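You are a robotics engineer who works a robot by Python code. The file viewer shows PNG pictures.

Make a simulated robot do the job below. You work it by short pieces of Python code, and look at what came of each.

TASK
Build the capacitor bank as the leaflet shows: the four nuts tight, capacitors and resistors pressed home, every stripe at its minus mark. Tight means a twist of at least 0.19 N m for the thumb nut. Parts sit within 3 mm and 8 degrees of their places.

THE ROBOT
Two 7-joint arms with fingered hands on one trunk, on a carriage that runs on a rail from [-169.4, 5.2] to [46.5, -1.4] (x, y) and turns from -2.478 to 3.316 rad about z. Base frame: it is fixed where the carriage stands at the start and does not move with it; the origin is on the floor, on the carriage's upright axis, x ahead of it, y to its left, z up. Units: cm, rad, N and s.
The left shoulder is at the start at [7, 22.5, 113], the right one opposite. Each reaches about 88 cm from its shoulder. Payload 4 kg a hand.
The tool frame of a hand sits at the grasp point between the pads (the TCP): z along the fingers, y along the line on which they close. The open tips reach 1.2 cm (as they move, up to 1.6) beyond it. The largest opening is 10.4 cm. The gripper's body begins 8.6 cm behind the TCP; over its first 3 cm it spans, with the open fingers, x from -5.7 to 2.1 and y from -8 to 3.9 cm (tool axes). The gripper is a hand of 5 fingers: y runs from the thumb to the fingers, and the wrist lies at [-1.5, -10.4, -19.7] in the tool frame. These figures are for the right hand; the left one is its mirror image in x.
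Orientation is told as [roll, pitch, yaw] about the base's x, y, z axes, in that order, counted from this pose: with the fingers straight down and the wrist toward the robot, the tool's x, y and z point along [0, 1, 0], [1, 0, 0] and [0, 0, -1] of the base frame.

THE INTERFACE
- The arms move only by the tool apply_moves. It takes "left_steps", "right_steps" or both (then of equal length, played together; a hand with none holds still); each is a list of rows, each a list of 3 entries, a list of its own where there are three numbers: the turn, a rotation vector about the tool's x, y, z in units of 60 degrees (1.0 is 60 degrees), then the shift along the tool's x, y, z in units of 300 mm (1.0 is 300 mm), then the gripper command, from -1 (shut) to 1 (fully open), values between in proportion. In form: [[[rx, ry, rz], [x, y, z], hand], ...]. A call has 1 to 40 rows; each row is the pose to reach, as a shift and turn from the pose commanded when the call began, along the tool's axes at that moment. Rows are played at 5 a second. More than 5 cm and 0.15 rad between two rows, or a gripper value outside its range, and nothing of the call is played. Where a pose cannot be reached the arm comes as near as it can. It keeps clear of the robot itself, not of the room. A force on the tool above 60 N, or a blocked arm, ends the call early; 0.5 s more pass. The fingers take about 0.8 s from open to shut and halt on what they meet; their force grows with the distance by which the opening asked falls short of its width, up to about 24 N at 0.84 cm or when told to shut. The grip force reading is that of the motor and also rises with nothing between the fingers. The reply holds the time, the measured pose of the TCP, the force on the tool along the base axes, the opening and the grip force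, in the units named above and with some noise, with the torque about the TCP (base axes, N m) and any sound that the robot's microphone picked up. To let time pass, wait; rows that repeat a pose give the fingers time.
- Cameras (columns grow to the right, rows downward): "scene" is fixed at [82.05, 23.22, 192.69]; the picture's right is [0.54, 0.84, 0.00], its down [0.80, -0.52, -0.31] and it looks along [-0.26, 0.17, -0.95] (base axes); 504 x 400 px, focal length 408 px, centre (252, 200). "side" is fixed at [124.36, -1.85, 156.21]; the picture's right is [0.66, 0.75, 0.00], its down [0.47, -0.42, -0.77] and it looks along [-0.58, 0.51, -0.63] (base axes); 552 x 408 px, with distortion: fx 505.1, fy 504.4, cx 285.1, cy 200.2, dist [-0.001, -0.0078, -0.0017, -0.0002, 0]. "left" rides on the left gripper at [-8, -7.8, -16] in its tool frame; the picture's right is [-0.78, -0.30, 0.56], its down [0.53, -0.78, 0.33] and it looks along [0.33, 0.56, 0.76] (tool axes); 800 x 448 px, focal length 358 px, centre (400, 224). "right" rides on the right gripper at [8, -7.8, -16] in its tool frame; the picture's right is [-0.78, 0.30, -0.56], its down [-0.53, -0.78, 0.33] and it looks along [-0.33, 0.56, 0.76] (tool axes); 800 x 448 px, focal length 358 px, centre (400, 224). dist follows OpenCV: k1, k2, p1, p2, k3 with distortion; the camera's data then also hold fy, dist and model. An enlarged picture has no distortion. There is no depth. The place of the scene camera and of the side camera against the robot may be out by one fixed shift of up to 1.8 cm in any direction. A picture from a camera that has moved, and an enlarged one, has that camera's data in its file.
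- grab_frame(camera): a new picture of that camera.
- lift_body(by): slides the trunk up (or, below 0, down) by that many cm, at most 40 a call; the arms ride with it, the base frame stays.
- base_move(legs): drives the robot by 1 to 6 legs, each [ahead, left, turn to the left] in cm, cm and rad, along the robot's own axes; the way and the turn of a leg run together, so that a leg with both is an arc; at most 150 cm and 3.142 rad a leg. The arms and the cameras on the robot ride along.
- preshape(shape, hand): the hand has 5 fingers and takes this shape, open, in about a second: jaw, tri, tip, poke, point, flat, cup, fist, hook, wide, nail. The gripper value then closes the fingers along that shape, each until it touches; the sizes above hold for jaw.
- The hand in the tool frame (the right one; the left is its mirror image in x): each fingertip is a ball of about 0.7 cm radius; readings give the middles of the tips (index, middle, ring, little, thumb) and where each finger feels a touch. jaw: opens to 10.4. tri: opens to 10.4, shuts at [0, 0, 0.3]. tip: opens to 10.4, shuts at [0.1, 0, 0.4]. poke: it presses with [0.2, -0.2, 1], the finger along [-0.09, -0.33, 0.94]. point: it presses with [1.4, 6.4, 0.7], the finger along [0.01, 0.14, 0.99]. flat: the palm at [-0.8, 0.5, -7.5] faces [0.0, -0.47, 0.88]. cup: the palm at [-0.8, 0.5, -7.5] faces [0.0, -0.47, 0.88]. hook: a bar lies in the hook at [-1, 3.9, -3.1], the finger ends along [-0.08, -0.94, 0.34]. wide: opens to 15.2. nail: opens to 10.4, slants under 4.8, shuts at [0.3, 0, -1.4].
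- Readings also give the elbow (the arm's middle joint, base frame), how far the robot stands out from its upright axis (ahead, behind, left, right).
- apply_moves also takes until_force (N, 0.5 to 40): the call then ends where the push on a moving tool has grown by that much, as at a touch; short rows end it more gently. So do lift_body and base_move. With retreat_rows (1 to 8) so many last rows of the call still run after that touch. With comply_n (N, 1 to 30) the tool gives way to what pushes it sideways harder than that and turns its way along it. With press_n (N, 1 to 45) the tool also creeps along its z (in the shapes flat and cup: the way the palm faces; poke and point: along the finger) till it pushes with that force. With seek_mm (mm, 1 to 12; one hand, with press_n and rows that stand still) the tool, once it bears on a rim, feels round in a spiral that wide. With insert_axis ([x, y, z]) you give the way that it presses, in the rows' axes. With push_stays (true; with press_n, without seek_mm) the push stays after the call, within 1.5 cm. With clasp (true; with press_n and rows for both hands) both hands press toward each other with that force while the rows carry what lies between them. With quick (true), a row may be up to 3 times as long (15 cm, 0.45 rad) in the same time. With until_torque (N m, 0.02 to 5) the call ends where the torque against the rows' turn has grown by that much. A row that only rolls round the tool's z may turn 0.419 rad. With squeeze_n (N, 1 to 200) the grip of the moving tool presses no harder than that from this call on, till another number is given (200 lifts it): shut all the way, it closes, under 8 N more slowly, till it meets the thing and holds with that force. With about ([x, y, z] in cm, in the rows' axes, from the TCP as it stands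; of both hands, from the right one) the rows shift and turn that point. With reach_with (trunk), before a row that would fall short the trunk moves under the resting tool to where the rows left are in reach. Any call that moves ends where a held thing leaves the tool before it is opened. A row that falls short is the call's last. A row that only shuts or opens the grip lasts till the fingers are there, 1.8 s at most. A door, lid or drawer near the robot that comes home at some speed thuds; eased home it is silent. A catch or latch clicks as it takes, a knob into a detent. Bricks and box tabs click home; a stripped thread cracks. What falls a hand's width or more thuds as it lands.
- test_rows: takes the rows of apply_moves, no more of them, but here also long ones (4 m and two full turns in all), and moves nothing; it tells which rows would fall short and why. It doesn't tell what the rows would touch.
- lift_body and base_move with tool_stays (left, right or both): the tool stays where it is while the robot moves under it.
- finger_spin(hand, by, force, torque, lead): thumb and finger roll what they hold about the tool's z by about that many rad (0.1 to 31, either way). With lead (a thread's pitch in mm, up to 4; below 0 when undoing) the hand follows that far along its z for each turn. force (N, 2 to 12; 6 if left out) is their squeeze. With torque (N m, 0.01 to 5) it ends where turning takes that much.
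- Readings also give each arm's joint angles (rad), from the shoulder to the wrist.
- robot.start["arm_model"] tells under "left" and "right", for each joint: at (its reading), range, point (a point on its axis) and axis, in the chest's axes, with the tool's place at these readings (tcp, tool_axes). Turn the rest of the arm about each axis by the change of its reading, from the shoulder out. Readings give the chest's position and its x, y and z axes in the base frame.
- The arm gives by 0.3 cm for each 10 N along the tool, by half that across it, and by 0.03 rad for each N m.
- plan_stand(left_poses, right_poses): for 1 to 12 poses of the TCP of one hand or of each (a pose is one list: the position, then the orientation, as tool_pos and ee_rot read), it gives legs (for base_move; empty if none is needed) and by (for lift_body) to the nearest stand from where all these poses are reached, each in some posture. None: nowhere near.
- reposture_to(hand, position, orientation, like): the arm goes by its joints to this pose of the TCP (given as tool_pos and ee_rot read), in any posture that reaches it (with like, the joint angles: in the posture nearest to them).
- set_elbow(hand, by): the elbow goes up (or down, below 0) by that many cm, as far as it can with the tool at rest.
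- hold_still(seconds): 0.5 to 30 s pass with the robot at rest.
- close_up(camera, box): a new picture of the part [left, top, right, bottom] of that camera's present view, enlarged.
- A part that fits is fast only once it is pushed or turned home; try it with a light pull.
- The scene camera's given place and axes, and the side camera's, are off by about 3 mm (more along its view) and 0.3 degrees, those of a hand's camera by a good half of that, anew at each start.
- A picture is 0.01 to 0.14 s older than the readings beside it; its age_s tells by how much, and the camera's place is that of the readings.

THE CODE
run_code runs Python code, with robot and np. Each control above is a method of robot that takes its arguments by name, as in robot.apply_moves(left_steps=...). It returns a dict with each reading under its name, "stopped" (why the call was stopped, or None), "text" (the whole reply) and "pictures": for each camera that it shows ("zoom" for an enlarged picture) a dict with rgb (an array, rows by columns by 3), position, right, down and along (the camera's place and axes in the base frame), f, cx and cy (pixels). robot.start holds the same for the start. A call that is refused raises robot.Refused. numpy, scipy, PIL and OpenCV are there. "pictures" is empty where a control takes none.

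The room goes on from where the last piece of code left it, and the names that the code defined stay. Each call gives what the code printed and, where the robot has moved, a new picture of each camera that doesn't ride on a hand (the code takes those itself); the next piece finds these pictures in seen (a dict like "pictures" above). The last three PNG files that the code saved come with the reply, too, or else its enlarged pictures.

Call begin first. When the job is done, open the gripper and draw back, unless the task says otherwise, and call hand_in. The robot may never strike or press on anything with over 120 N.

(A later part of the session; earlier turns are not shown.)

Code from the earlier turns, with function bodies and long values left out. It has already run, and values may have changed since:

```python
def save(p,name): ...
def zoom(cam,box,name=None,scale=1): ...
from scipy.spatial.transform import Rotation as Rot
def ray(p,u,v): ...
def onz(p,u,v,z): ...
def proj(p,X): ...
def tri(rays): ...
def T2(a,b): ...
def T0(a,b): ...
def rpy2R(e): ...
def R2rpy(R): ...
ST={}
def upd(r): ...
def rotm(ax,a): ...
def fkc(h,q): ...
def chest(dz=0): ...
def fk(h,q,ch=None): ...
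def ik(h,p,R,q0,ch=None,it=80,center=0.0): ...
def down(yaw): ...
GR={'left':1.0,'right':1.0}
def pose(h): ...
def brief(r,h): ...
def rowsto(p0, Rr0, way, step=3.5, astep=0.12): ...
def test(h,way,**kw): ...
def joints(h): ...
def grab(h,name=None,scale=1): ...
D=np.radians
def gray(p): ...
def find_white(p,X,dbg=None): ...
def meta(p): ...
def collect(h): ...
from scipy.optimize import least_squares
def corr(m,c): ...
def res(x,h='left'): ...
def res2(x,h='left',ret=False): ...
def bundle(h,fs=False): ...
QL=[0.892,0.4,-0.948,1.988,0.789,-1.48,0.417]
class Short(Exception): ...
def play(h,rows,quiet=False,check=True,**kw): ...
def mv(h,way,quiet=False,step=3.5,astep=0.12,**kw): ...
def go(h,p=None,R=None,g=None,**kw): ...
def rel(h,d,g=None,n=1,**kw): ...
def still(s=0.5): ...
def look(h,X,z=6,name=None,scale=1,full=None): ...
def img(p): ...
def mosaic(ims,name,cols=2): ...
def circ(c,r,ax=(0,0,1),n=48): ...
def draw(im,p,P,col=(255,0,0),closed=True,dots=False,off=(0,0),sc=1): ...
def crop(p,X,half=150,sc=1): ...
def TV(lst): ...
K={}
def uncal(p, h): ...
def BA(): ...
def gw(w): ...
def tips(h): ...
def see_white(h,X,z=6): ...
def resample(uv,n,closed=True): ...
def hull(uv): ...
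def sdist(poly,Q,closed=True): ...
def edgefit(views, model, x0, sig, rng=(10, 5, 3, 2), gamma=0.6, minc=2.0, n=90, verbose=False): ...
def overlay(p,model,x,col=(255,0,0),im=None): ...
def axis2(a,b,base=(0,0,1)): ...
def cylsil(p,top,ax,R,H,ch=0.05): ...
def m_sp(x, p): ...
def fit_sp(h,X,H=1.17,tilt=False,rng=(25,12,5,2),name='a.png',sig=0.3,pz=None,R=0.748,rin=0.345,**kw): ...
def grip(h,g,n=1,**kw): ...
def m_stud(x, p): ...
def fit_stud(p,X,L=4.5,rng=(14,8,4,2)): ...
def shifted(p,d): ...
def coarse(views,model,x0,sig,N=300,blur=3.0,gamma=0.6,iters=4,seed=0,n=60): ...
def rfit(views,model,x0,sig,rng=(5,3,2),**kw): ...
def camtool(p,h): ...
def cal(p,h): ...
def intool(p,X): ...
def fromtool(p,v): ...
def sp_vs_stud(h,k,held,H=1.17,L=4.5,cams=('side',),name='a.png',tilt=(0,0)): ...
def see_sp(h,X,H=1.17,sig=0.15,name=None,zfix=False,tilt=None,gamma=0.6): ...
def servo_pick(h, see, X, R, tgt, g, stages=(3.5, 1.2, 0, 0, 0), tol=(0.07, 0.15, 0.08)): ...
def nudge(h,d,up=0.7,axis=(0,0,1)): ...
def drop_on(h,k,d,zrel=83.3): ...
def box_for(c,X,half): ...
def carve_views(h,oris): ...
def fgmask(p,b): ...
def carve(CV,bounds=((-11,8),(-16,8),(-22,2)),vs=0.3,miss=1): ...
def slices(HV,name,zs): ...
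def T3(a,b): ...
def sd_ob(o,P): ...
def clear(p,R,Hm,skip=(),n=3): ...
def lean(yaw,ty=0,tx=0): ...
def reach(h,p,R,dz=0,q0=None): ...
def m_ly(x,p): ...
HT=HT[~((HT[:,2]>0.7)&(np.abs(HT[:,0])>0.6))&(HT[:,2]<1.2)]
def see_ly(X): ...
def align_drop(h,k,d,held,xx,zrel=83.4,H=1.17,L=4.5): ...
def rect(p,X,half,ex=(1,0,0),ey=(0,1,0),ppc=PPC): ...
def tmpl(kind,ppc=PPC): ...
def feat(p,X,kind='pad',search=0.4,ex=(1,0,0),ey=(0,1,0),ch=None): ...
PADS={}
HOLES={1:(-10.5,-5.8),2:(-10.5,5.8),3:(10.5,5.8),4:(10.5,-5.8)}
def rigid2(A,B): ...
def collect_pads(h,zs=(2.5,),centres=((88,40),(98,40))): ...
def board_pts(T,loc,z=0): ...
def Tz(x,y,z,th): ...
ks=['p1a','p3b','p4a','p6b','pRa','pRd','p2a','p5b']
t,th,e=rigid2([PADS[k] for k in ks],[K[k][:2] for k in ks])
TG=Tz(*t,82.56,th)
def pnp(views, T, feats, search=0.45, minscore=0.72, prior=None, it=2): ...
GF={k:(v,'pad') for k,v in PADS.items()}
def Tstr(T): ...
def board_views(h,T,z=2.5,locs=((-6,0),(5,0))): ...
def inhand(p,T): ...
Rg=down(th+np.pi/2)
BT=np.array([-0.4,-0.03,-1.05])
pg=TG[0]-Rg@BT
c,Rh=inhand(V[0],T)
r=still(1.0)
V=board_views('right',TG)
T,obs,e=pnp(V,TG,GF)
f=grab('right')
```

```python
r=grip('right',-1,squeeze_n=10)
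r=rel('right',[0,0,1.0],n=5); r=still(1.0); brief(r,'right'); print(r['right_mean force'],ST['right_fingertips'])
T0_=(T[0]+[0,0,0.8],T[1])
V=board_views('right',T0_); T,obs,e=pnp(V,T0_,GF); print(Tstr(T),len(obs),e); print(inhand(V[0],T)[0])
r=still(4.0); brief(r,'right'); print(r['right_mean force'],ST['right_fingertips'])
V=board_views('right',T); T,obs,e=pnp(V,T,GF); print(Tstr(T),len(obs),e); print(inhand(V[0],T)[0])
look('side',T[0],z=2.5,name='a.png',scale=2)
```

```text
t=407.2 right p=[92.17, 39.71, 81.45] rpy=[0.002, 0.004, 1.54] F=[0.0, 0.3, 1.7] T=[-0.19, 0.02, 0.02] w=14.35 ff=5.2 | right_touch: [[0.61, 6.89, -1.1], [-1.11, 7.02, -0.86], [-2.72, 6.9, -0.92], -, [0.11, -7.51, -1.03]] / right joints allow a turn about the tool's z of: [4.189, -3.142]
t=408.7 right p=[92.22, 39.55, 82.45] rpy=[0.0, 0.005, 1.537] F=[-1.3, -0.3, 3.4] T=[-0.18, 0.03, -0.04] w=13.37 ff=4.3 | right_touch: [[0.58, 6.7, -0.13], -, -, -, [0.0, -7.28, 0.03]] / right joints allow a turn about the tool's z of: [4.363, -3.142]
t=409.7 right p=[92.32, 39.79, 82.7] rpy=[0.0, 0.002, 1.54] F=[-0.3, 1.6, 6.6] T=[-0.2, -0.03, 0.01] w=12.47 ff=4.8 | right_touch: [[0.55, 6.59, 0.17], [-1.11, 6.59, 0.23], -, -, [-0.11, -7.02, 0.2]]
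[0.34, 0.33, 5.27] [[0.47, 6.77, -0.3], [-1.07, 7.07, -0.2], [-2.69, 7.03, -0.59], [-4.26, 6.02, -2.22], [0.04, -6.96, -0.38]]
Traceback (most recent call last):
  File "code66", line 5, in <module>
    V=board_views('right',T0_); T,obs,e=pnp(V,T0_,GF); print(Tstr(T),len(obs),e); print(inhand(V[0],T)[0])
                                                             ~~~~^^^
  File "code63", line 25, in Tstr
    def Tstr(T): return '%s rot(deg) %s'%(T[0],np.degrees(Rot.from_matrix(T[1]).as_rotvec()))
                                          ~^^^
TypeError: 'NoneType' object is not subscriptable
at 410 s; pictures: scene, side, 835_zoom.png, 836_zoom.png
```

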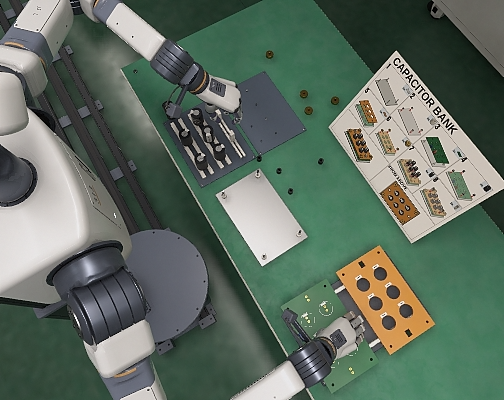

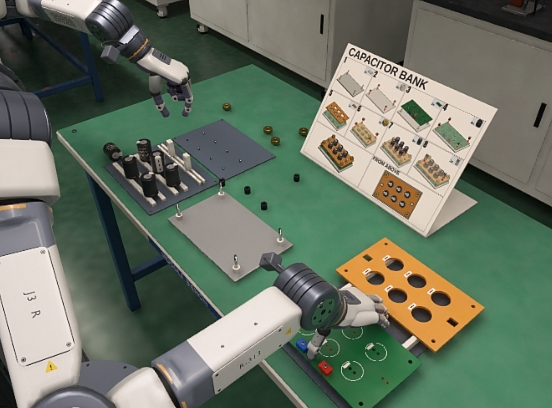

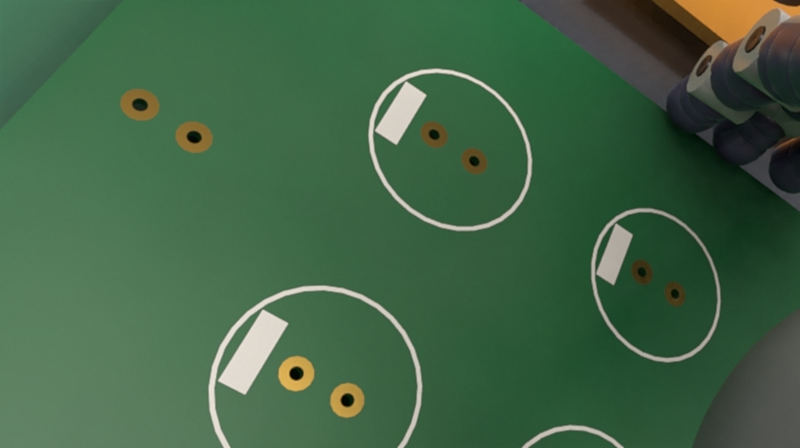

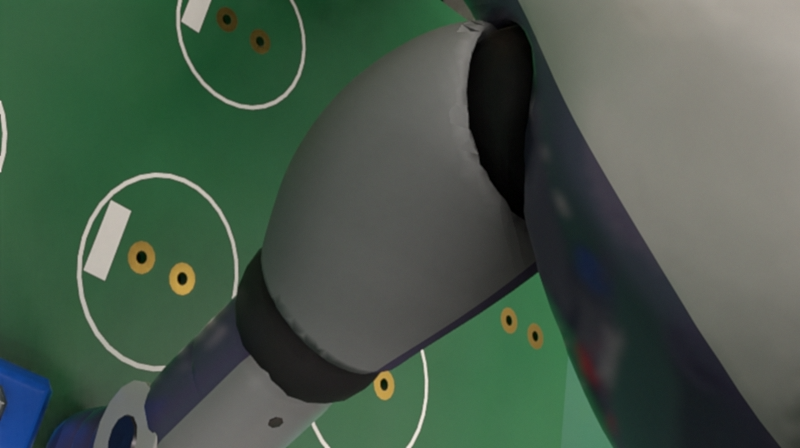

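```python
r=rel('right',[0,0,0.4],g=1.0,n=2); r=rel('right',[0,0,8]); still()
T0_=(TG[0]+[0,-0.3,0],TG[1])
V=board_views('right',T0_); T,obs,e=pnp(V,T0_,GF,search=0.48); print(T and Tstr(T),len(obs),e)
go('right',[104,36,100],down(D(90)),quiet=True)
look('scene',TG[0]+[0,8,0],z=2.5,name='a.png',scale=2)
```

```text
t=410.6 right p=[92.36, 39.77, 82.71] rpy=[0.001, 0.002, 1.54] F=[-0.4, 0.1, -0.3] T=[-0.01, -0.02, -0.01] w=15.18 ff=0.1 | right joints allow a turn about the tool's z of: [4.363, -3.142]
t=411.6 right p=[92.45, 39.73, 90.96] rpy=[0.0, 0.0, 1.54] F=[-0.3, -0.7, 0.0] T=[-0.02, -0.01, 0.0] w=15.21 ff=0.1 | right joints allow a turn about the tool's z of: [1.396, -3.316]
None 0 None
at 414 s; pictures: scene, side, a.png
```

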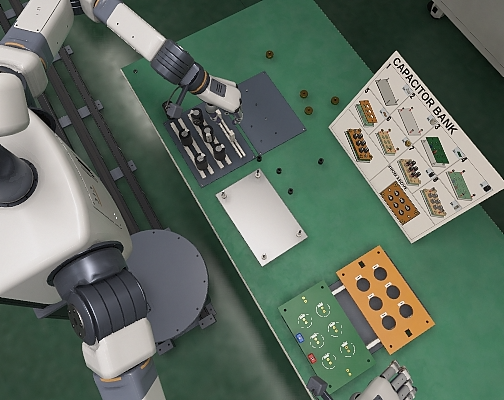

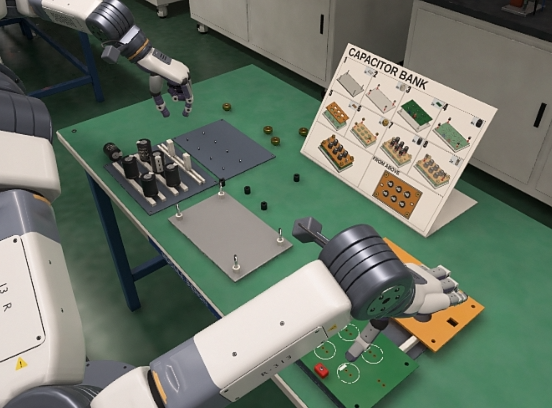

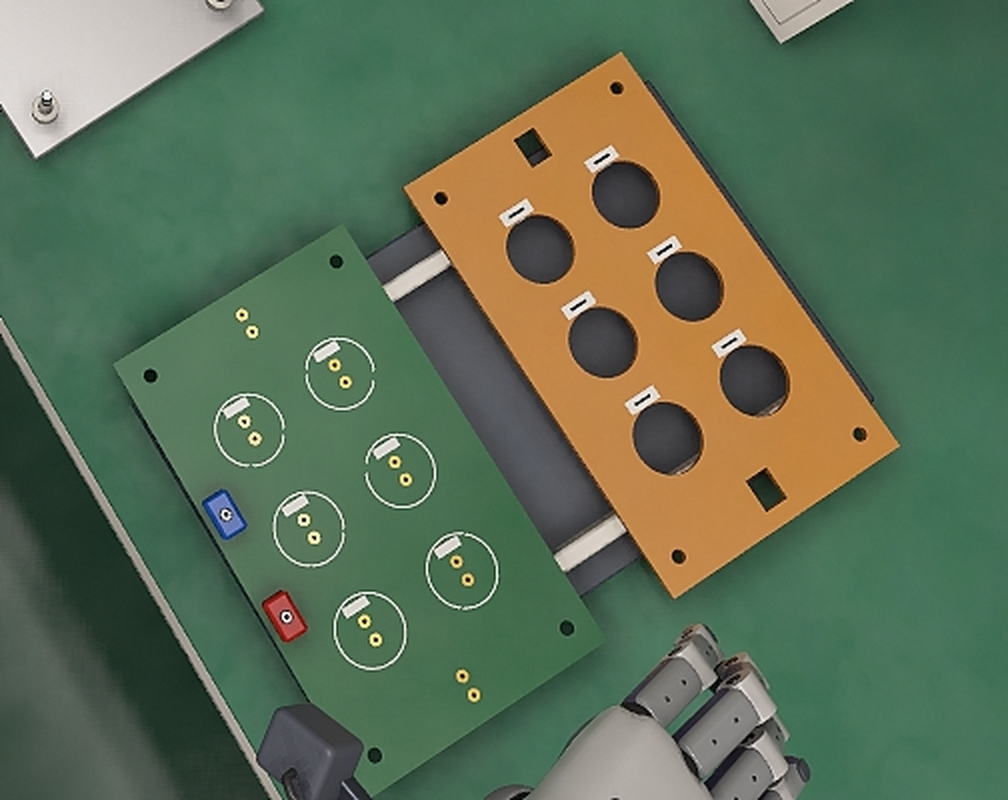

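```python
pS=look('scene',TG[0],z=3.3)
T,obs,e=pnp([pS],(TG[0]+[0,-1.2,0],TG[1]),GF,search=0.48,prior=[1,1,1e-3,1e-4,1e-4,0.1]); print(Tstr(T),len(obs),e); TG=T
PC=np.mean([K['s%dt'%i] for i in range(1,5)],0); tP,thP,e=rigid2([HOLES[i] for i in range(1,5)],[K['s%dt'%i][:2] for i in range(1,5)]); print(tP,np.degrees(thP),e)
def chest_at(x,head,z):
    return np.array([x+0.25,-1.3,z]),Rot.from_euler('z',D(head)).as_matrix()
def reach2(h,p,R,ch,q0):
    q,e,m,P=ik(h,np.array(p,float),R,q0,ch,it=60,center=0.3); return (round(float(m),2) if e<0.3 else None)
QR=[-0.47,0.84,0.38,1.9,0.88,-0.95,0.04]
for head in (90,75,60):
  for z in(118,125,132):
    ch=chest_at(45,head,z); o=[]
    for cx,cy,cz in((92.7,38.4,82.5),(75,40,88),(56.6,41.9,88),(56.6,41.9,82.5)):
        o.append((reach2('left',[cx-12.7,cy,cz],lean(90,-15),ch,QL),reach2('right',[cx+12.7,cy,cz],lean(90,15),ch,QR)))
    print(head,z,o)
print(lean(90,15)[:,2])
for ln in(10,15,20,25):
    for z in(82.2,83,84): print(ln,z,clear(np.array([56.63-12.75,41.88,z]),lean(90,-ln),HT,('plate','table'),2))
```

```text
[92.554 38.337 82.56 ] rot(deg) [-0.     0.001 -2.321] 16 0.02585657250746541
[56.627 41.881] 0.16539097794017835 0.036970357351307825
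90 118 [(None, 0.76), (0.31, 0.45), (0.25, 0.17), (0.33, 0.25)]
90 125 [(None, 0.87), (0.38, 0.55), (0.36, 0.28), (0.47, 0.4)]
90 132 [(None, 0.96), (0.38, 0.7), (0.51, 0.44), (0.66, 0.59)]
75 118 [(0.14, 0.9), (0.14, 0.58), (0.06, 0.35), (0.15, 0.43)]
75 125 [(0.13, 0.95), (0.35, 0.68), (0.18, 0.45), (0.31, 0.56)]
75 132 [(0.09, 0.94), (0.51, 0.82), (0.35, 0.6), (0.5, 0.74)]
60 118 [(0.26, 0.83), (0.08, 0.78), (None, 0.56), (0.0, 0.63)]
60 125 [(0.33, 0.9), (0.34, 0.88), (0.03, 0.66), (0.18, 0.77)]
60 132 [(0.32, 0.64), (0.51, 0.97), (0.22, 0.76), (0.38, 0.72)]
[-0.259  0.    -0.966]
10 82.2 [(0.61, 'cC', [5.8, -0.1, -5.5]), (1.9, 's2', [-1.1, 4.4, -3.1])]
10 83 [(0.75, 'cC', [5.8, -0.1, -4.9]), (2.12, 's2', [-1.1, 4.4, -3.1])]
10 84 [(1.03, 'cC', [5.8, -0.1, -4.3]), (2.37, 's2', [-0.8, 3.8, -1.6])]
15 82.2 [(0.1, 'cC', [5.8, -0.4, -6.1]), (1.36, 'cA', [5.8, -4.0, -7.0])]
15 83 [(0.33, 'cC', [5.8, -0.1, -5.5]), (1.97, 'cA', [5.8, -4.0, -7.0])]
15 84 [(0.57, 'cC', [5.8, -0.1, -4.3]), (2.45, 's2', [-1.1, 3.5, -1.3])]
20 82.2 [(-0.36, 'cC', [5.8, -0.1, -6.4]), (0.69, 'cA', [5.8, -4.3, -7.3])]
20 83 [(-0.13, 'cC', [5.8, -0.4, -5.8]), (1.28, 'cA', [5.8, -4.0, -7.0])]
20 84 [(0.16, 'cC', [5.8, -0.1, -4.9]), (2.15, 'cA', [5.8, -4.0, -7.0])]
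25 82.2 [(-0.78, 'cC', [5.8, -0.1, -6.7]), (0.27, 'cA', [5.8, -4.3, -7.6])]
25 83 [(-0.52, 'cC', [5.8, -0.4, -6.1]), (0.65, 'cA', [5.8, -4.3, -7.3])]
25 84 [(-0.17, 'cC', [5.8, -0.1, -5.2]), (1.44, 'cA', [5.8, -4.0, -7.0])]
at 414 s; pictures: 852_zoom.png
```

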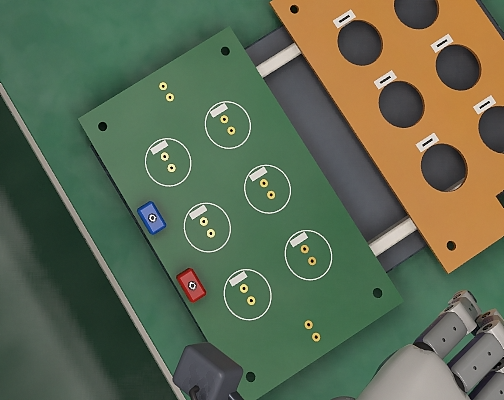

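```python
r=upd(robot.lift_body(by=5))
r=upd(robot.base_move(legs=[[0,0,float(D(-25))]])); print(r['robot x, y, heading'],r['chest position']); brief(r,'left'); brief(r,'right')
r=upd(robot.preshape(shape='tip',hand='right')); GR['right']=1.0
r=grip('right',gw(7.5),quiet=True); r=grip('left',gw(7.5),quiet=True); still()
print(ST['left_fingertips'],ST['right_fingertips'])
LL,LR=8,18
def hand_poses(T,gap,dz,yoff=0.0):
    # tool poses at both short ends; gap = clearance of tip balls from the edge
    c,Rb=T; out={}
    for h,s,ln in(('left',-1,-LL),('right',1,LR)):
        R=Rb@lean(90,ln); tipc=c+Rb@np.array([s*(12+0.75+gap),yoff,dz]); tp=np.array(ST[h+'_fingertips'])[[0,4]].mean(0); tp[1]=0
        out[h]=(tipc-R@tp,R)
    return out
HP=hand_poses(TG,1.0,-0.5); print({h:(v[0],R2rpy(v[1])) for h,v in HP.items()})
go('right',HP['right'][0]+[2,0,12],HP['right'][1]); joints('right')
go('left',[62,44,102],lean(70,-5),quiet=True)
go('left',HP['left'][0]+[0,0,12],HP['left'][1]); joints('left')
```

```text
[44.0, -1.11, 1.121] [43.76, -1.24, 130.39]
t=416.6 left p=[55.79, 44.33, 104.9] rpy=[-0.003, -0.002, 0.431] F=[0.6, -0.6, 0.0] T=[0.03, 0.0, 0.01] w=2.58 ff=0.0
t=416.6 right p=[113.99, 6.9, 105.11] rpy=[0.001, -0.005, 1.123] F=[-0.2, 0.2, -0.3] T=[0.01, -0.01, -0.02] w=15.21 ff=0.1
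[[-0.04, 4.52, 0.39], [0.9, -0.41, -4.76], [2.5, -0.62, -5.57], [3.49, -0.76, -6.27], [0.0, -4.47, 0.3]] [[-0.04, 4.47, 0.39], [-0.84, -0.34, -4.72], [-2.47, -0.8, -5.51], [-3.64, -0.72, -6.16], [-0.06, -4.43, 0.26]]
{'left': (array([78.748, 38.896, 82.399]), array([-0.14,  0.  ,  1.53])), 'right': (array([106.346,  37.778,  82.384]), array([0.314, 0.   , 1.53 ]))}
t=423.4 right p=[108.13, 37.84, 94.44] rpy=[0.316, 0.004, 1.531] F=[-0.6, -0.2, 0.4] T=[-0.02, 0.03, -0.01] w=7.74 ff=0.1 | right joints allow a turn about the tool's z of: [2.443, -0.524]
right q [ 0.73   0.752 -0.379  0.963  1.405 -1.23  -0.564] margin [1.88 1.15 2.19 0.93 1.46 0.78 2.44] elbow [95.46, 1.92, 112.83] chest z 130.43
t=427.0 left p=[78.61, 39.05, 94.28] rpy=[-0.137, 0.005, 1.533] F=[-0.9, -0.6, -0.1] T=[0.01, 0.02, -0.02] w=7.79 ff=0.1 | left joints allow a turn about the tool's z of: [1.571, -0.698]
left q [ 1.073 -0.082 -1.536  1.438  0.422 -1.677  1.927] margin [1.89 0.32 1.03 1.08 2.44 0.33 1.07] elbow [43.88, 39.63, 114.43] chest z 130.45
at 427 s; pictures: scene, side
```

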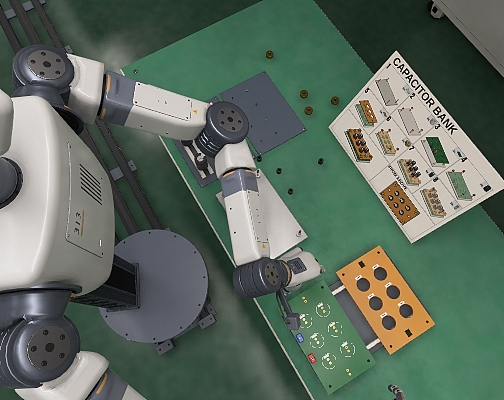

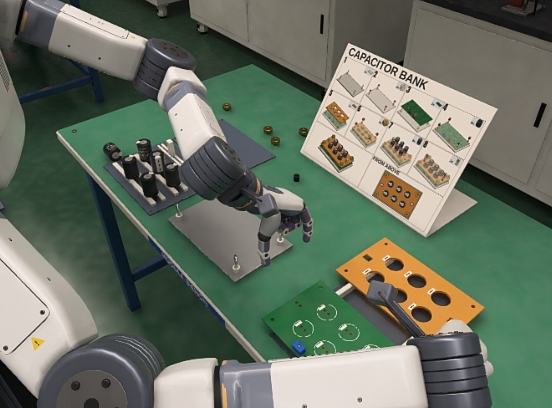

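```python
for h in('left','right'):
    go(h,HP[h][0]+[0,0,3],HP[h][1],quiet=True); go(h,*HP[h],until_force=3)
still()
def see_board(h,T,feats=None,z=2.2,search=0.45):
    s=-1 if h=='left' else 1; full=grab(h)
    V=[look(h,board_pts(T,l)[0],z=z,full=full) for l in((s*8,2),(s*5,-3))]
    Tn,obs,e=pnp(V,T,feats or GF,search=search)
    print(h,Tn and Tstr(Tn),len(obs),e); return Tn,V
def tips_on_board(h,T,p):
    P=np.array([fromtool(p,t) for t in np.array(ST[h+'_fingertips'])[[0,4]]]); return (P-T[0])@T[1]
ims=[]
for h in('left','right'):
    T,V=see_board(h,TG); print(tips_on_board(h,T,V[0])); ims.append(img(grab(h)))
mosaic(ims,'a.png')
```

```text
t=429.8 left p=[78.74, 39.04, 82.44] rpy=[-0.14, -0.001, 1.531] F=[0.3, -0.3, 0.5] T=[-0.01, 0.0, -0.02] w=7.79 ff=0.0 | left joints allow a turn about the tool's z of: [2.793, -0.349]
t=432.4 right p=[106.22, 37.79, 82.52] rpy=[0.313, 0.0, 1.53] F=[-0.2, -0.8, 0.7] T=[0.02, -0.02, 0.01] w=7.74 ff=0.1 | right joints allow a turn about the tool's z of: [2.094, -0.175]
left [92.625 38.276 82.547] rot(deg) [ 0.048  0.195 -2.225] 14 0.0007117953047865659
[[-13.816   4.618  -0.456]
 [-13.873  -4.372  -0.38 ]]
right [92.575 38.458 82.539] rot(deg) [ 0.045  0.049 -2.224] 15 0.0011597921686017849
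[[13.667  4.434 -0.437]
 [13.707 -4.467 -0.355]]
at 433 s; pictures: scene, side, a.png
```

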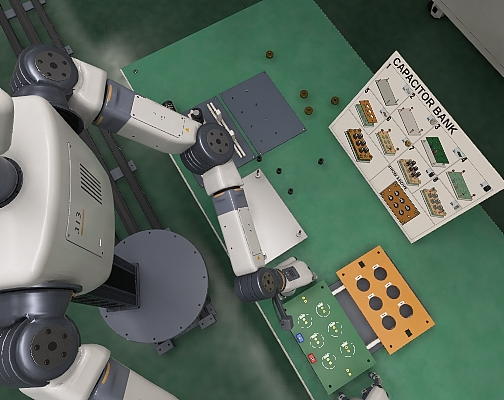

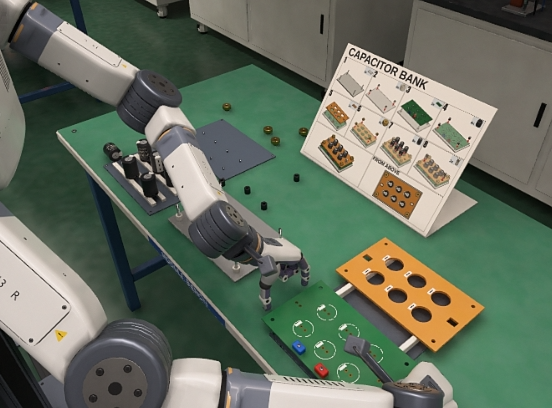

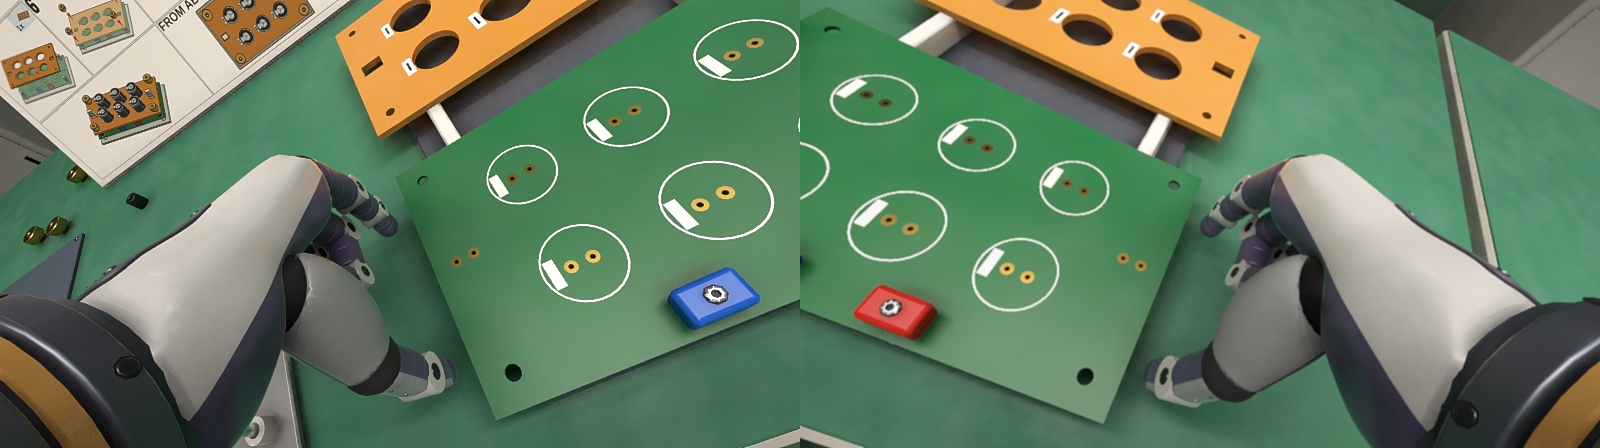

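```python
def play2(rl,rr,quiet=False,check=True,**kw):
    if check:
        t=robot.test_rows(left_steps=rl,right_steps=rr)['text']
        if 'fall short' in t or 'every row is in reach' not in t: raise Short(t)
    r=upd(robot.apply_moves(left_steps=rl,right_steps=rr,**kw))
    if not quiet or r['stopped'] or 'out of reach' in r['text']: brief(r,'left'); brief({'text':'time','stopped':None},'right')
    return r
def move2(shift=(0,0,0),rot=(0,0,0),centre=(0,0,0),n=1,dl=(0,0,0),dr=(0,0,0),smooth=False,hold=0,**kw):
    rows={}
    for h,dd in(('left',dl),('right',dr)):
        p0,Rr=pose(h); rows[h]=[]
        for i in list(range(1,n+1))+[n]*hold:
            s=i/n
            if smooth: s=0.5-0.5*np.cos(np.pi*s)
            Q=Rot.from_rotvec(np.array(rot,float)*s).as_matrix(); p=np.array(centre)+Q@(p0-centre)+s*(np.array(shift)+np.array(dd))
            rows[h].append([(Rr.T@np.array(rot,float)*s/(np.pi/3)).tolist(),(Rr.T@(p-p0)/30).tolist(),GR[h]])
    return play2(rows['left'],rows['right'],**kw)
def forces(t=1.0):
    r=still(t); tl=[l for l in r['text'].split('\n') if 'touch' in l]
    print('t=%.0f'%r['time'],'L',r['left_mean force'],r['left_torque'],'R',r['right_mean force'],r['right_torque'],tl); return np.array(r['left_mean force']),np.array(r['right_mean force'])
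ex,ey=TG[1][:,0],TG[1][:,1]
move2(dl=ex*0.95-ey*0.12+[0,0,-0.2],dr=-ex*0.8+[0,0,-0.2],n=4,quiet=True); forces()
for i in range(6):
    move2(dl=ex*0.12,dr=-ex*0.12,quiet=True); fl,fr=forces()
    if abs(fl[0])+abs(fr[0])>8: break
print(ST['left_fingertips'][0],ST['left_fingertips'][4],ST['right_fingertips'][0],ST['right_fingertips'][4])
for h in('left','right'):
    T,V=see_board(h,TG); print(tips_on_board(h,T,V[0]))
```

```text
t=435 L [-0.12, 0.02, 0.0] [-0.02, -0.05, -0.03] R [0.1, 0.22, 0.07] [-0.02, -0.02, 0.01] []
t=437 L [-0.13, 0.3, -0.3] [-0.01, -0.02, 0.0] R [0.06, -0.31, -0.03] [-0.02, 0.0, -0.01] []
t=438 L [-0.42, 0.12, 0.14] [-0.02, 0.0, -0.03] R [0.0, 0.1, 0.12] [-0.03, 0.06, 0.01] []
t=440 L [-0.63, -0.1, -0.34] [0.02, 0.03, -0.02] R [0.69, -0.09, 0.26] [0.0, -0.06, 0.0] ['left_touch: [-, -, -, -, [-0.68, -4.38, 0.02]]', 'right_touch: [[0.73, 4.27, 0.2], -, -, -, [0.71, -4.27, 0.1]]']
t=441 L [-1.55, 0.34, 0.31] [0.0, -0.01, 0.01] R [1.53, 0.25, 0.14] [0.03, 0.01, -0.02] ['left_touch: [[-0.57, 4.4, -0.09], -, -, -, [-0.69, -4.37, 0.05]]', 'right_touch: [[0.62, 4.39, 0.12], -, -, -, [0.62, -4.42, 0.11]]']
t=443 L [-3.06, 0.39, 0.04] [-0.01, -0.01, 0.02] R [3.16, 0.04, 0.29] [-0.05, -0.01, 0.0] ['left_touch: [[-0.61, 4.43, -0.09], -, -, -, [-0.56, -4.45, -0.01]]', 'right_touch: [[0.53, 4.4, 0.11], -, -, -, [0.41, -4.36, 0.12]]']
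t=445 L [-5.22, -0.1, 0.87] [0.01, -0.02, 0.04] R [4.64, -0.35, -0.44] [0.01, 0.0, -0.01] ['left_touch: [[-0.53, 4.39, -0.14], -, -, -, [-0.46, -4.47, -0.11]]', 'right_touch: [[0.52, 4.38, 0.12], -, -, -, [0.53, -4.44, 0.04]]']
[0.06, 4.35, 0.42] [0.16, -4.37, 0.29] [-0.1, 4.28, 0.42] [-0.19, -4.46, 0.35]
left [92.848 38.221 82.496] rot(deg) [ 0.077  0.112 -2.615] 14 0.0005384871953581096
[[-12.522   4.342  -0.749]
 [-12.641  -4.378  -0.644]]
right [92.635 38.284 82.491] rot(deg) [-0.011  0.01  -2.548] 16 0.0006818324817460582
[[12.416  4.297 -0.717]
 [12.531 -4.443 -0.706]]
at 445 s; pictures: scene, side, 907_zoom.png, 909_zoom.png, 910_zoom.png
```

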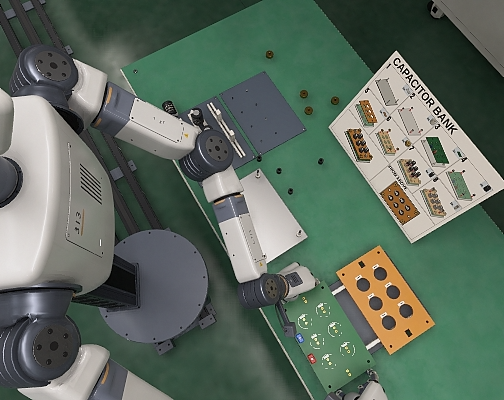

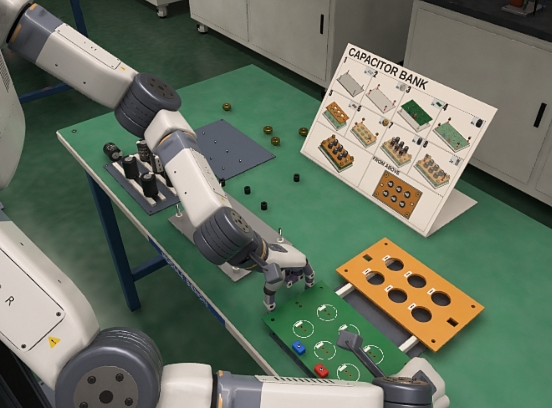

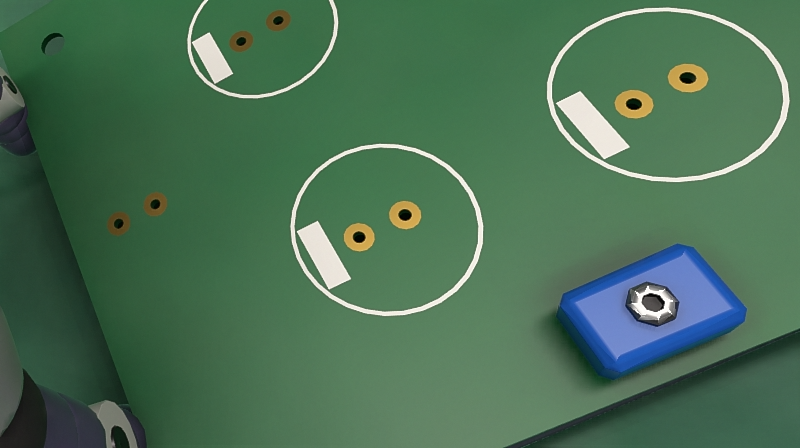

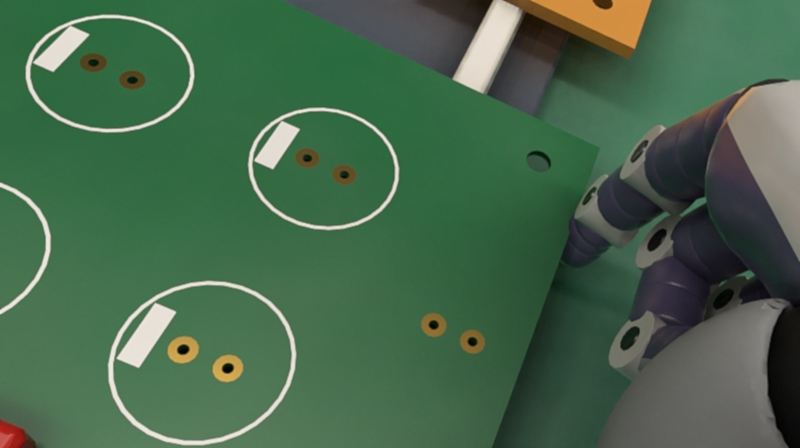

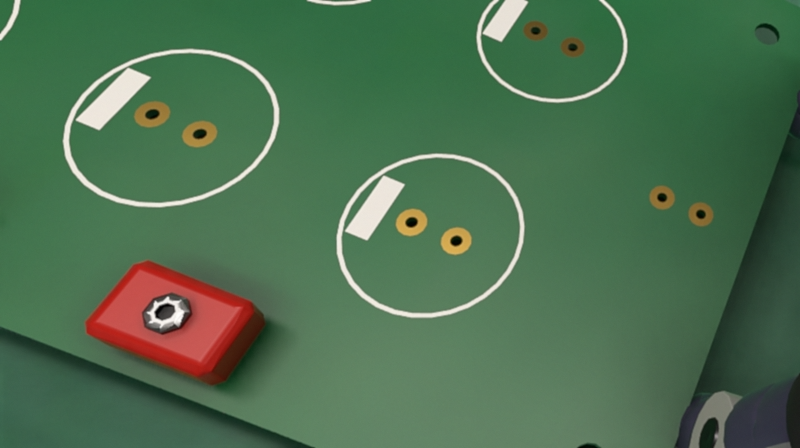

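```python
move2(dl=ex*0.08,dr=-ex*0.08,quiet=True)
move2(shift=(0,0,1.0),n=5,quiet=True); forces()
TB=(T[0]+[0.1,0,0.9],T[1])
for k in range(2):
    for h in('left','right'):
        T,V=see_board(h,TB); print(tips_on_board(h,T,V[0]))
    forces(3)
save(look('scene',TB[0],z=2.5),'a.png')
```

```text
t=448 L [-4.7, -0.18, -0.57] [0.0, 0.01, 0.03] R [4.47, 0.0, -0.82] [-0.07, -0.02, -0.08] ['left_touch: [[-0.48, 4.39, -0.06], -, -, -, [-0.45, -4.42, -0.07]]', 'right_touch: [[0.36, 4.42, 0.1], -, -, -, [0.37, -4.37, 0.11]]']
left [92.858 38.444 83.427] rot(deg) [ 0.288  0.061 -2.514] 13 0.0009188903654427402
[[-12.52    4.328  -0.671]
 [-12.653  -4.391  -0.528]]
right [92.819 38.344 83.385] rot(deg) [ 0.14   0.006 -2.485] 15 0.0006115425701964385
[[12.402  4.289 -0.712]
 [12.499 -4.451 -0.664]]
t=450 L [-4.48, 0.28, -0.95] [0.01, 0.0, 0.03] R [4.66, -0.21, -0.86] [0.0, 0.0, -0.06] ['left_touch: [[-0.48, 4.37, -0.13], -, -, -, [-0.39, -4.4, -0.04]]', 'right_touch: [[0.36, 4.37, 0.07], -, -, -, [0.38, -4.39, 0.1]]']
left [92.858 38.455 83.423] rot(deg) [ 0.291  0.081 -2.512] 13 0.0008274344152396602
[[-12.519   4.328  -0.672]
 [-12.652  -4.392  -0.529]]
right [92.819 38.344 83.386] rot(deg) [ 0.14   0.012 -2.487] 15 0.0006330106109130708
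[[12.401  4.289 -0.712]
 [12.499 -4.451 -0.664]]
t=454 L [-4.66, -0.05, -0.68] [0.01, -0.04, 0.06] R [4.67, -0.02, -0.87] [0.02, -0.02, -0.13] ['left_touch: [[-0.47, 4.43, -0.14], -, -, -, [-0.38, -4.41, 0.06]]', 'right_touch: [[0.46, 4.4, 0.09], -, -, -, [0.35, -4.33, 0.05]]']
at 454 s; pictures: scene, side, a.png
```

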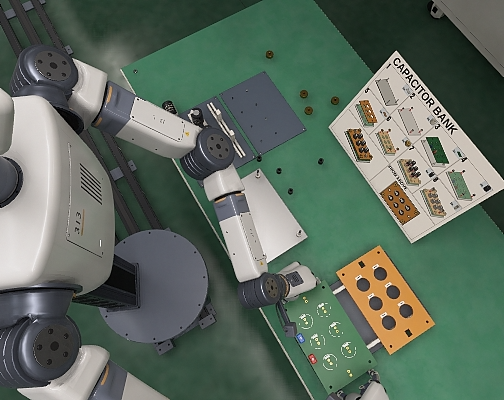

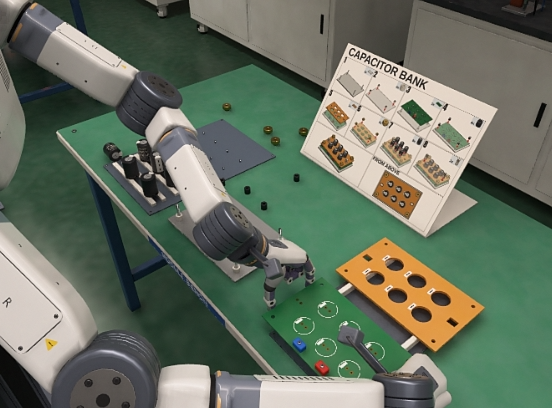

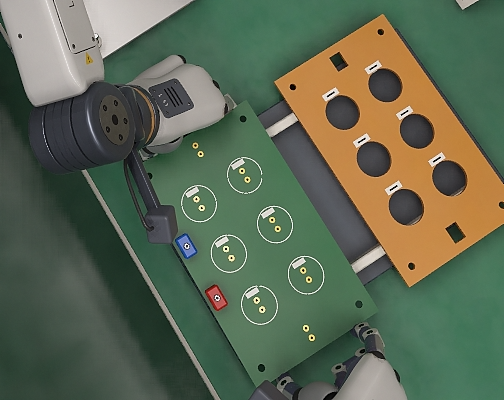

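```python
def keep(target=6.0,tol=0.7,t=0.6):
    for i in range(3):
        r=still(t); fl,fr=np.array(r['left_mean force']),np.array(r['right_mean force']); s=(fr[0]-fl[0])/2
        if abs(s-target)<tol: break
        a=np.clip((target-s)/7/2,-0.12,0.12); move2(dl=(a,0,0),dr=(-a,0,0),quiet=True)
    print('squeeze %.1f'%s,fl,fr,ST['left_tool_pos'],ST['right_tool_pos'])
    if s<2.5: raise Exception('lost squeeze')
keep()
move2(shift=(0,0,2.3),n=6,smooth=True,quiet=True); keep()
move2(shift=(0,0,2.4),n=6,smooth=True,quiet=True); keep()
TB=(TB[0]+[0,0,4.7],TB[1]); TB,V=see_board('left',TB)
tot=np.r_[tP,TB[0][2]]-TB[0]; dth=thP-Rot.from_matrix(TB[1]).as_rotvec()[2]; print(tot,dth)
c=TB[0].copy(); N=6
for i in range(N):
    move2(shift=tot/N,rot=(0,0,dth/N),centre=c,n=10,smooth=True,quiet=True); c=c+tot/N; keep()
TB=Tz(*c,thP); joints('left'); joints('right')
ims=[]
for h in('left','right'):
    T,V=see_board(h,TB); print(tips_on_board(h,T,V[0])); ims.append(img(grab(h)))
mosaic(ims,'a.png')
```

```text
squeeze 6.2 [-6.13  0.25 -0.59] [ 6.29  0.   -0.36] [80.36, 38.94, 83.22] [105.03, 37.81, 83.07]
squeeze 6.7 [-6.5  -0.05 -0.84] [ 6.84  0.44 -0.72] [80.34, 38.88, 85.29] [105.09, 37.74, 85.38]
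squeeze 6.6 [-6.69  0.6  -0.82] [ 6.42 -0.34 -1.2 ] [80.38, 38.88, 87.78] [104.97, 37.76, 87.97]
left [92.774 38.466 88.232] rot(deg) [ 0.548 -0.522 -2.4  ] 13 0.0009112870670003763
[-36.147   3.414   0.   ] 0.044774983512626355
squeeze 4.8 [-4.83  0.19 -0.75] [ 4.69  0.03 -0.85] [74.18, 39.27, 87.64] [99.05, 38.44, 87.89]
squeeze 5.5 [-5.43 -0.03 -1.14] [ 5.51 -0.27 -0.63] [68.16, 39.76, 87.76] [93.19, 39.1, 87.91]
squeeze 6.3 [-6.04  0.43 -0.84] [ 6.48 -0.27 -1.  ] [62.27, 40.2, 87.69] [87.01, 39.77, 87.8]
squeeze 5.8 [-5.77 -0.05 -0.66] [ 5.91 -0.15 -0.59] [56.25, 40.68, 87.69] [81.08, 40.41, 87.94]
squeeze 6.5 [-6.46  0.09 -0.95] [ 6.51  0.24 -0.65] [50.05, 41.07, 87.57] [74.83, 40.95, 87.95]
squeeze 6.3 [-6.34 -0.12 -1.08] [ 6.21  0.13 -0.54] [44.27, 41.77, 87.62] [68.87, 41.67, 87.92]
left q [ 0.824  0.915 -1.684  2.265  0.101 -1.508  2.056] margin [1.98 1.32 0.88 0.25 2.76 0.5  0.95] elbow [10.34, 40.26, 115.16] chest z 130.46
right q [ 0.323  0.41  -0.654  1.799  0.62  -1.086  0.351] margin [1.47 0.81 1.91 0.71 2.24 0.92 2.65] elbow [83.4, 0.02, 100.97] chest z 130.46
left [56.812 41.701 88.029] rot(deg) [ 1.049 -1.446 -0.103] 14 0.001719133577262557
[[-12.631   4.317  -0.564]
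 [-12.623  -4.518  -0.196]]
right [56.553 41.693 87.966] rot(deg) [ 0.941 -1.595 -0.066] 16 0.0005860406932440956
[[12.251  4.396 -0.967]
 [12.401 -4.412 -0.735]]
at 482 s; pictures: scene, side, a.png
```

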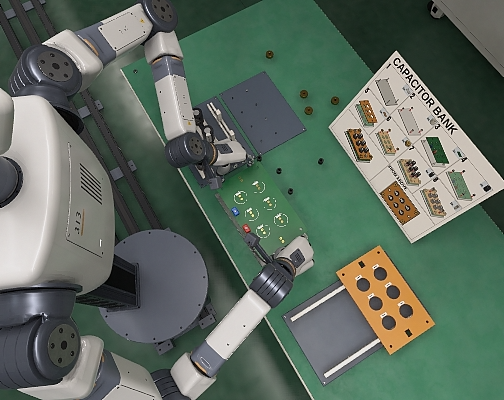

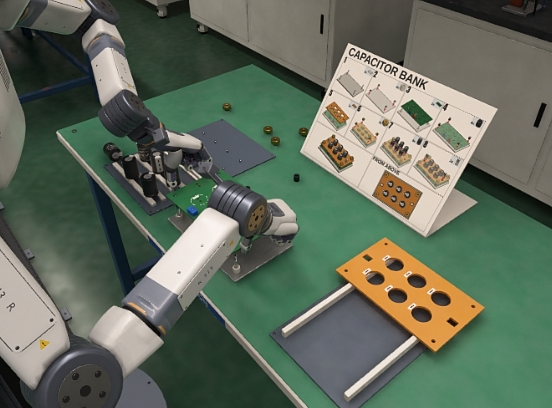

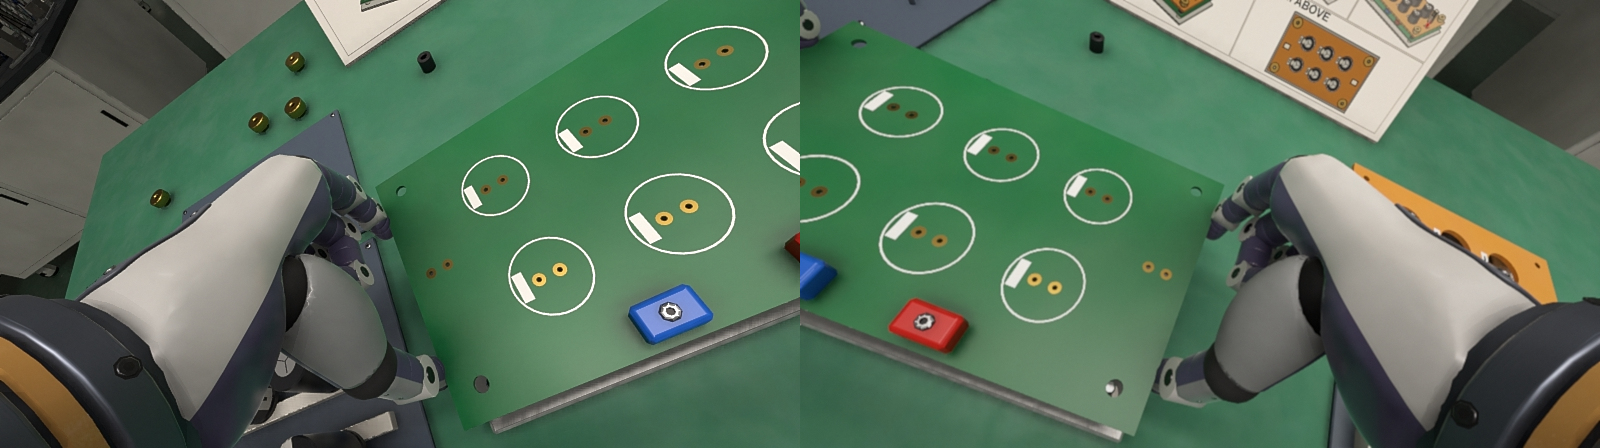

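```python
TB=(np.array([56.68,41.70,88.0]),Rot.from_rotvec(D([1.0,-1.52,-0.085])).as_matrix())
rv=Rot.from_matrix(Rot.from_euler('z',thP).as_matrix()@TB[1].T).as_rotvec()
move2(shift=np.r_[tP,86.3]-TB[0],rot=rv,centre=TB[0],n=10,smooth=True,quiet=True); forces()
TB=Tz(*tP,86.3,thP)
def hole_views(TB,feats=None):
    ims=[];out={}
    for h,ks in(('left',(1,2)),('right',(4,3))):
        T,V=see_board(h,TB,feats); print(tips_on_board(h,T,V[0]).round(2).tolist()); out[h]=T; full=grab(h)
        for k in ks:
            X=board_pts(T,HOLES[k])[0]; p=crop(look(h,X,z=6,full=full),X,100,2); im=img(p)
            draw(im,p,circ(X,0.36),(255,0,0)); draw(im,p,circ(K['s%dt'%k],0.205),(255,255,0)); ims.append(im); out[k]=(p,X)
    mosaic(ims,'a.png',4); return out
HVW=hole_views(TB)
```

```text
t=485 L [-6.96, 0.09, -0.82] [0.02, 0.02, 0.1] R [6.8, 0.01, -0.85] [-0.04, 0.05, -0.12] ['left_touch: [[-0.28, 4.48, 0.0], -, -, -, [-0.29, -4.5, 0.16]]', 'right_touch: [[0.36, 4.51, -0.17], -, -, -, [0.31, -4.49, -0.11]]']
left [56.734 41.789 86.383] rot(deg) [0.181 0.005 0.232] 14 0.001478742193280988
[[-12.59, 4.31, -0.55], [-12.6, -4.53, -0.16]]
right [56.586 41.796 86.249] rot(deg) [-0.008 -0.127  0.317] 16 0.0006286246055284924
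[[12.34, 4.32, -0.94], [12.54, -4.51, -0.83]]
at 485 s; pictures: scene, side, a.png
```

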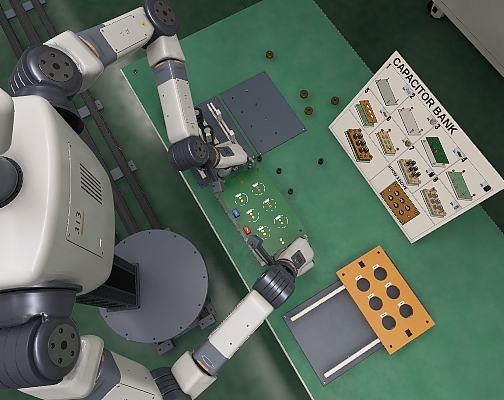

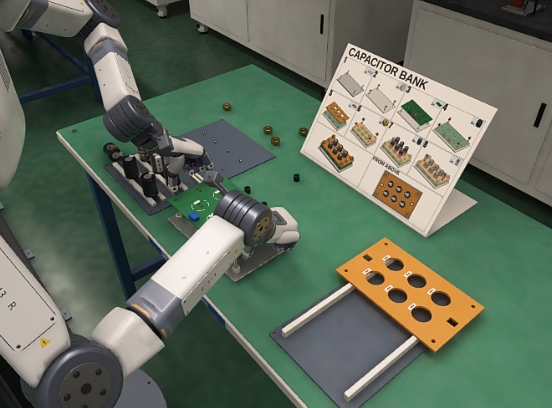

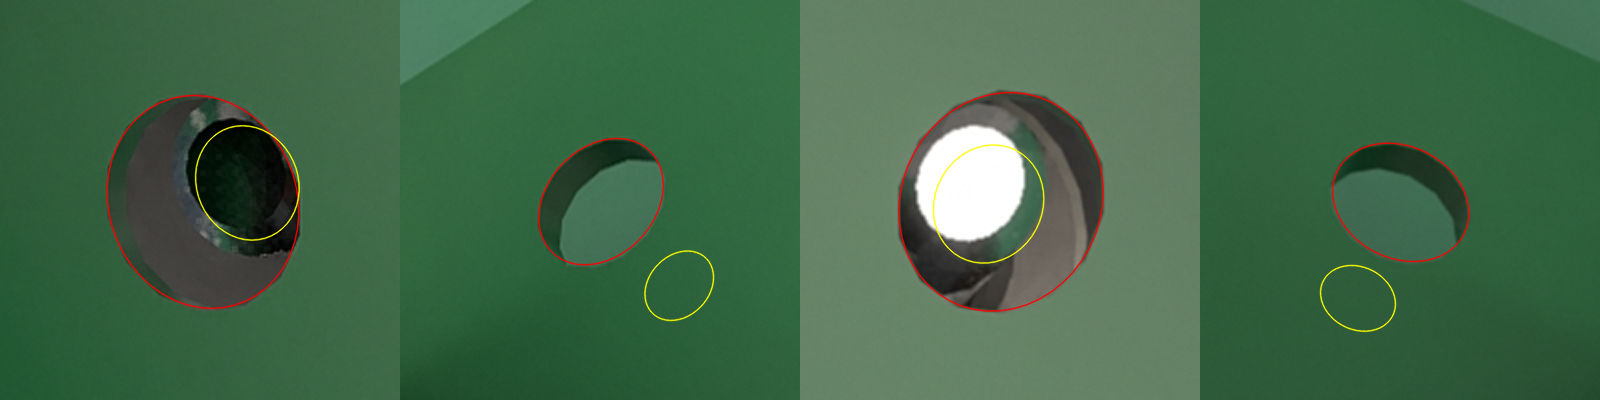

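```python
def offs(HVW,uv1,uv4):
    o1=onz(HVW[1][0],*uv1,85.31)-HVW[1][1]; o4=onz(HVW[4][0],*uv4,85.31)-HVW[4][1]; print('stud-hole',o1,o4)
    return o1,o4
o1,o4=offs(HVW,(238,175),(170,183))
sh=(o1+o4)/2; dth=(o4[1]-o1[1])/21
cn=board_pts(TB,(0,-5.8))[0]
move2(shift=(sh[0],sh[1],-0.5),rot=(0,0,dth),centre=cn,n=5,quiet=True); forces()
TB=Tz(*tP,85.8,thP); HVW=hole_views(TB)
```

```text
stud-hole [-0.102  0.151 -1.056] [-0.103  0.116 -0.963]
t=487 L [-7.32, 0.11, -0.77] [0.01, 0.01, 0.04] R [7.3, 0.2, -0.92] [-0.02, 0.01, -0.09] ['left_touch: [[-0.33, 4.39, -0.03], -, -, -, [-0.3, -4.51, 0.28]]', 'right_touch: [[0.46, 4.52, -0.19], -, -, -, [0.23, -4.5, -0.09]]']
left [56.535 41.932 85.813] rot(deg) [ 0.063 -0.233  0.07 ] 13 0.0017163771995926812
[[-12.59, 4.31, -0.54], [-12.59, -4.52, -0.15]]
right [56.419 41.976 85.781] rot(deg) [-0.134 -0.453  0.153] 15 0.0006934686087768129
[[12.33, 4.31, -0.96], [12.5, -4.52, -0.85]]
at 487 s; pictures: scene, side, a.png
```

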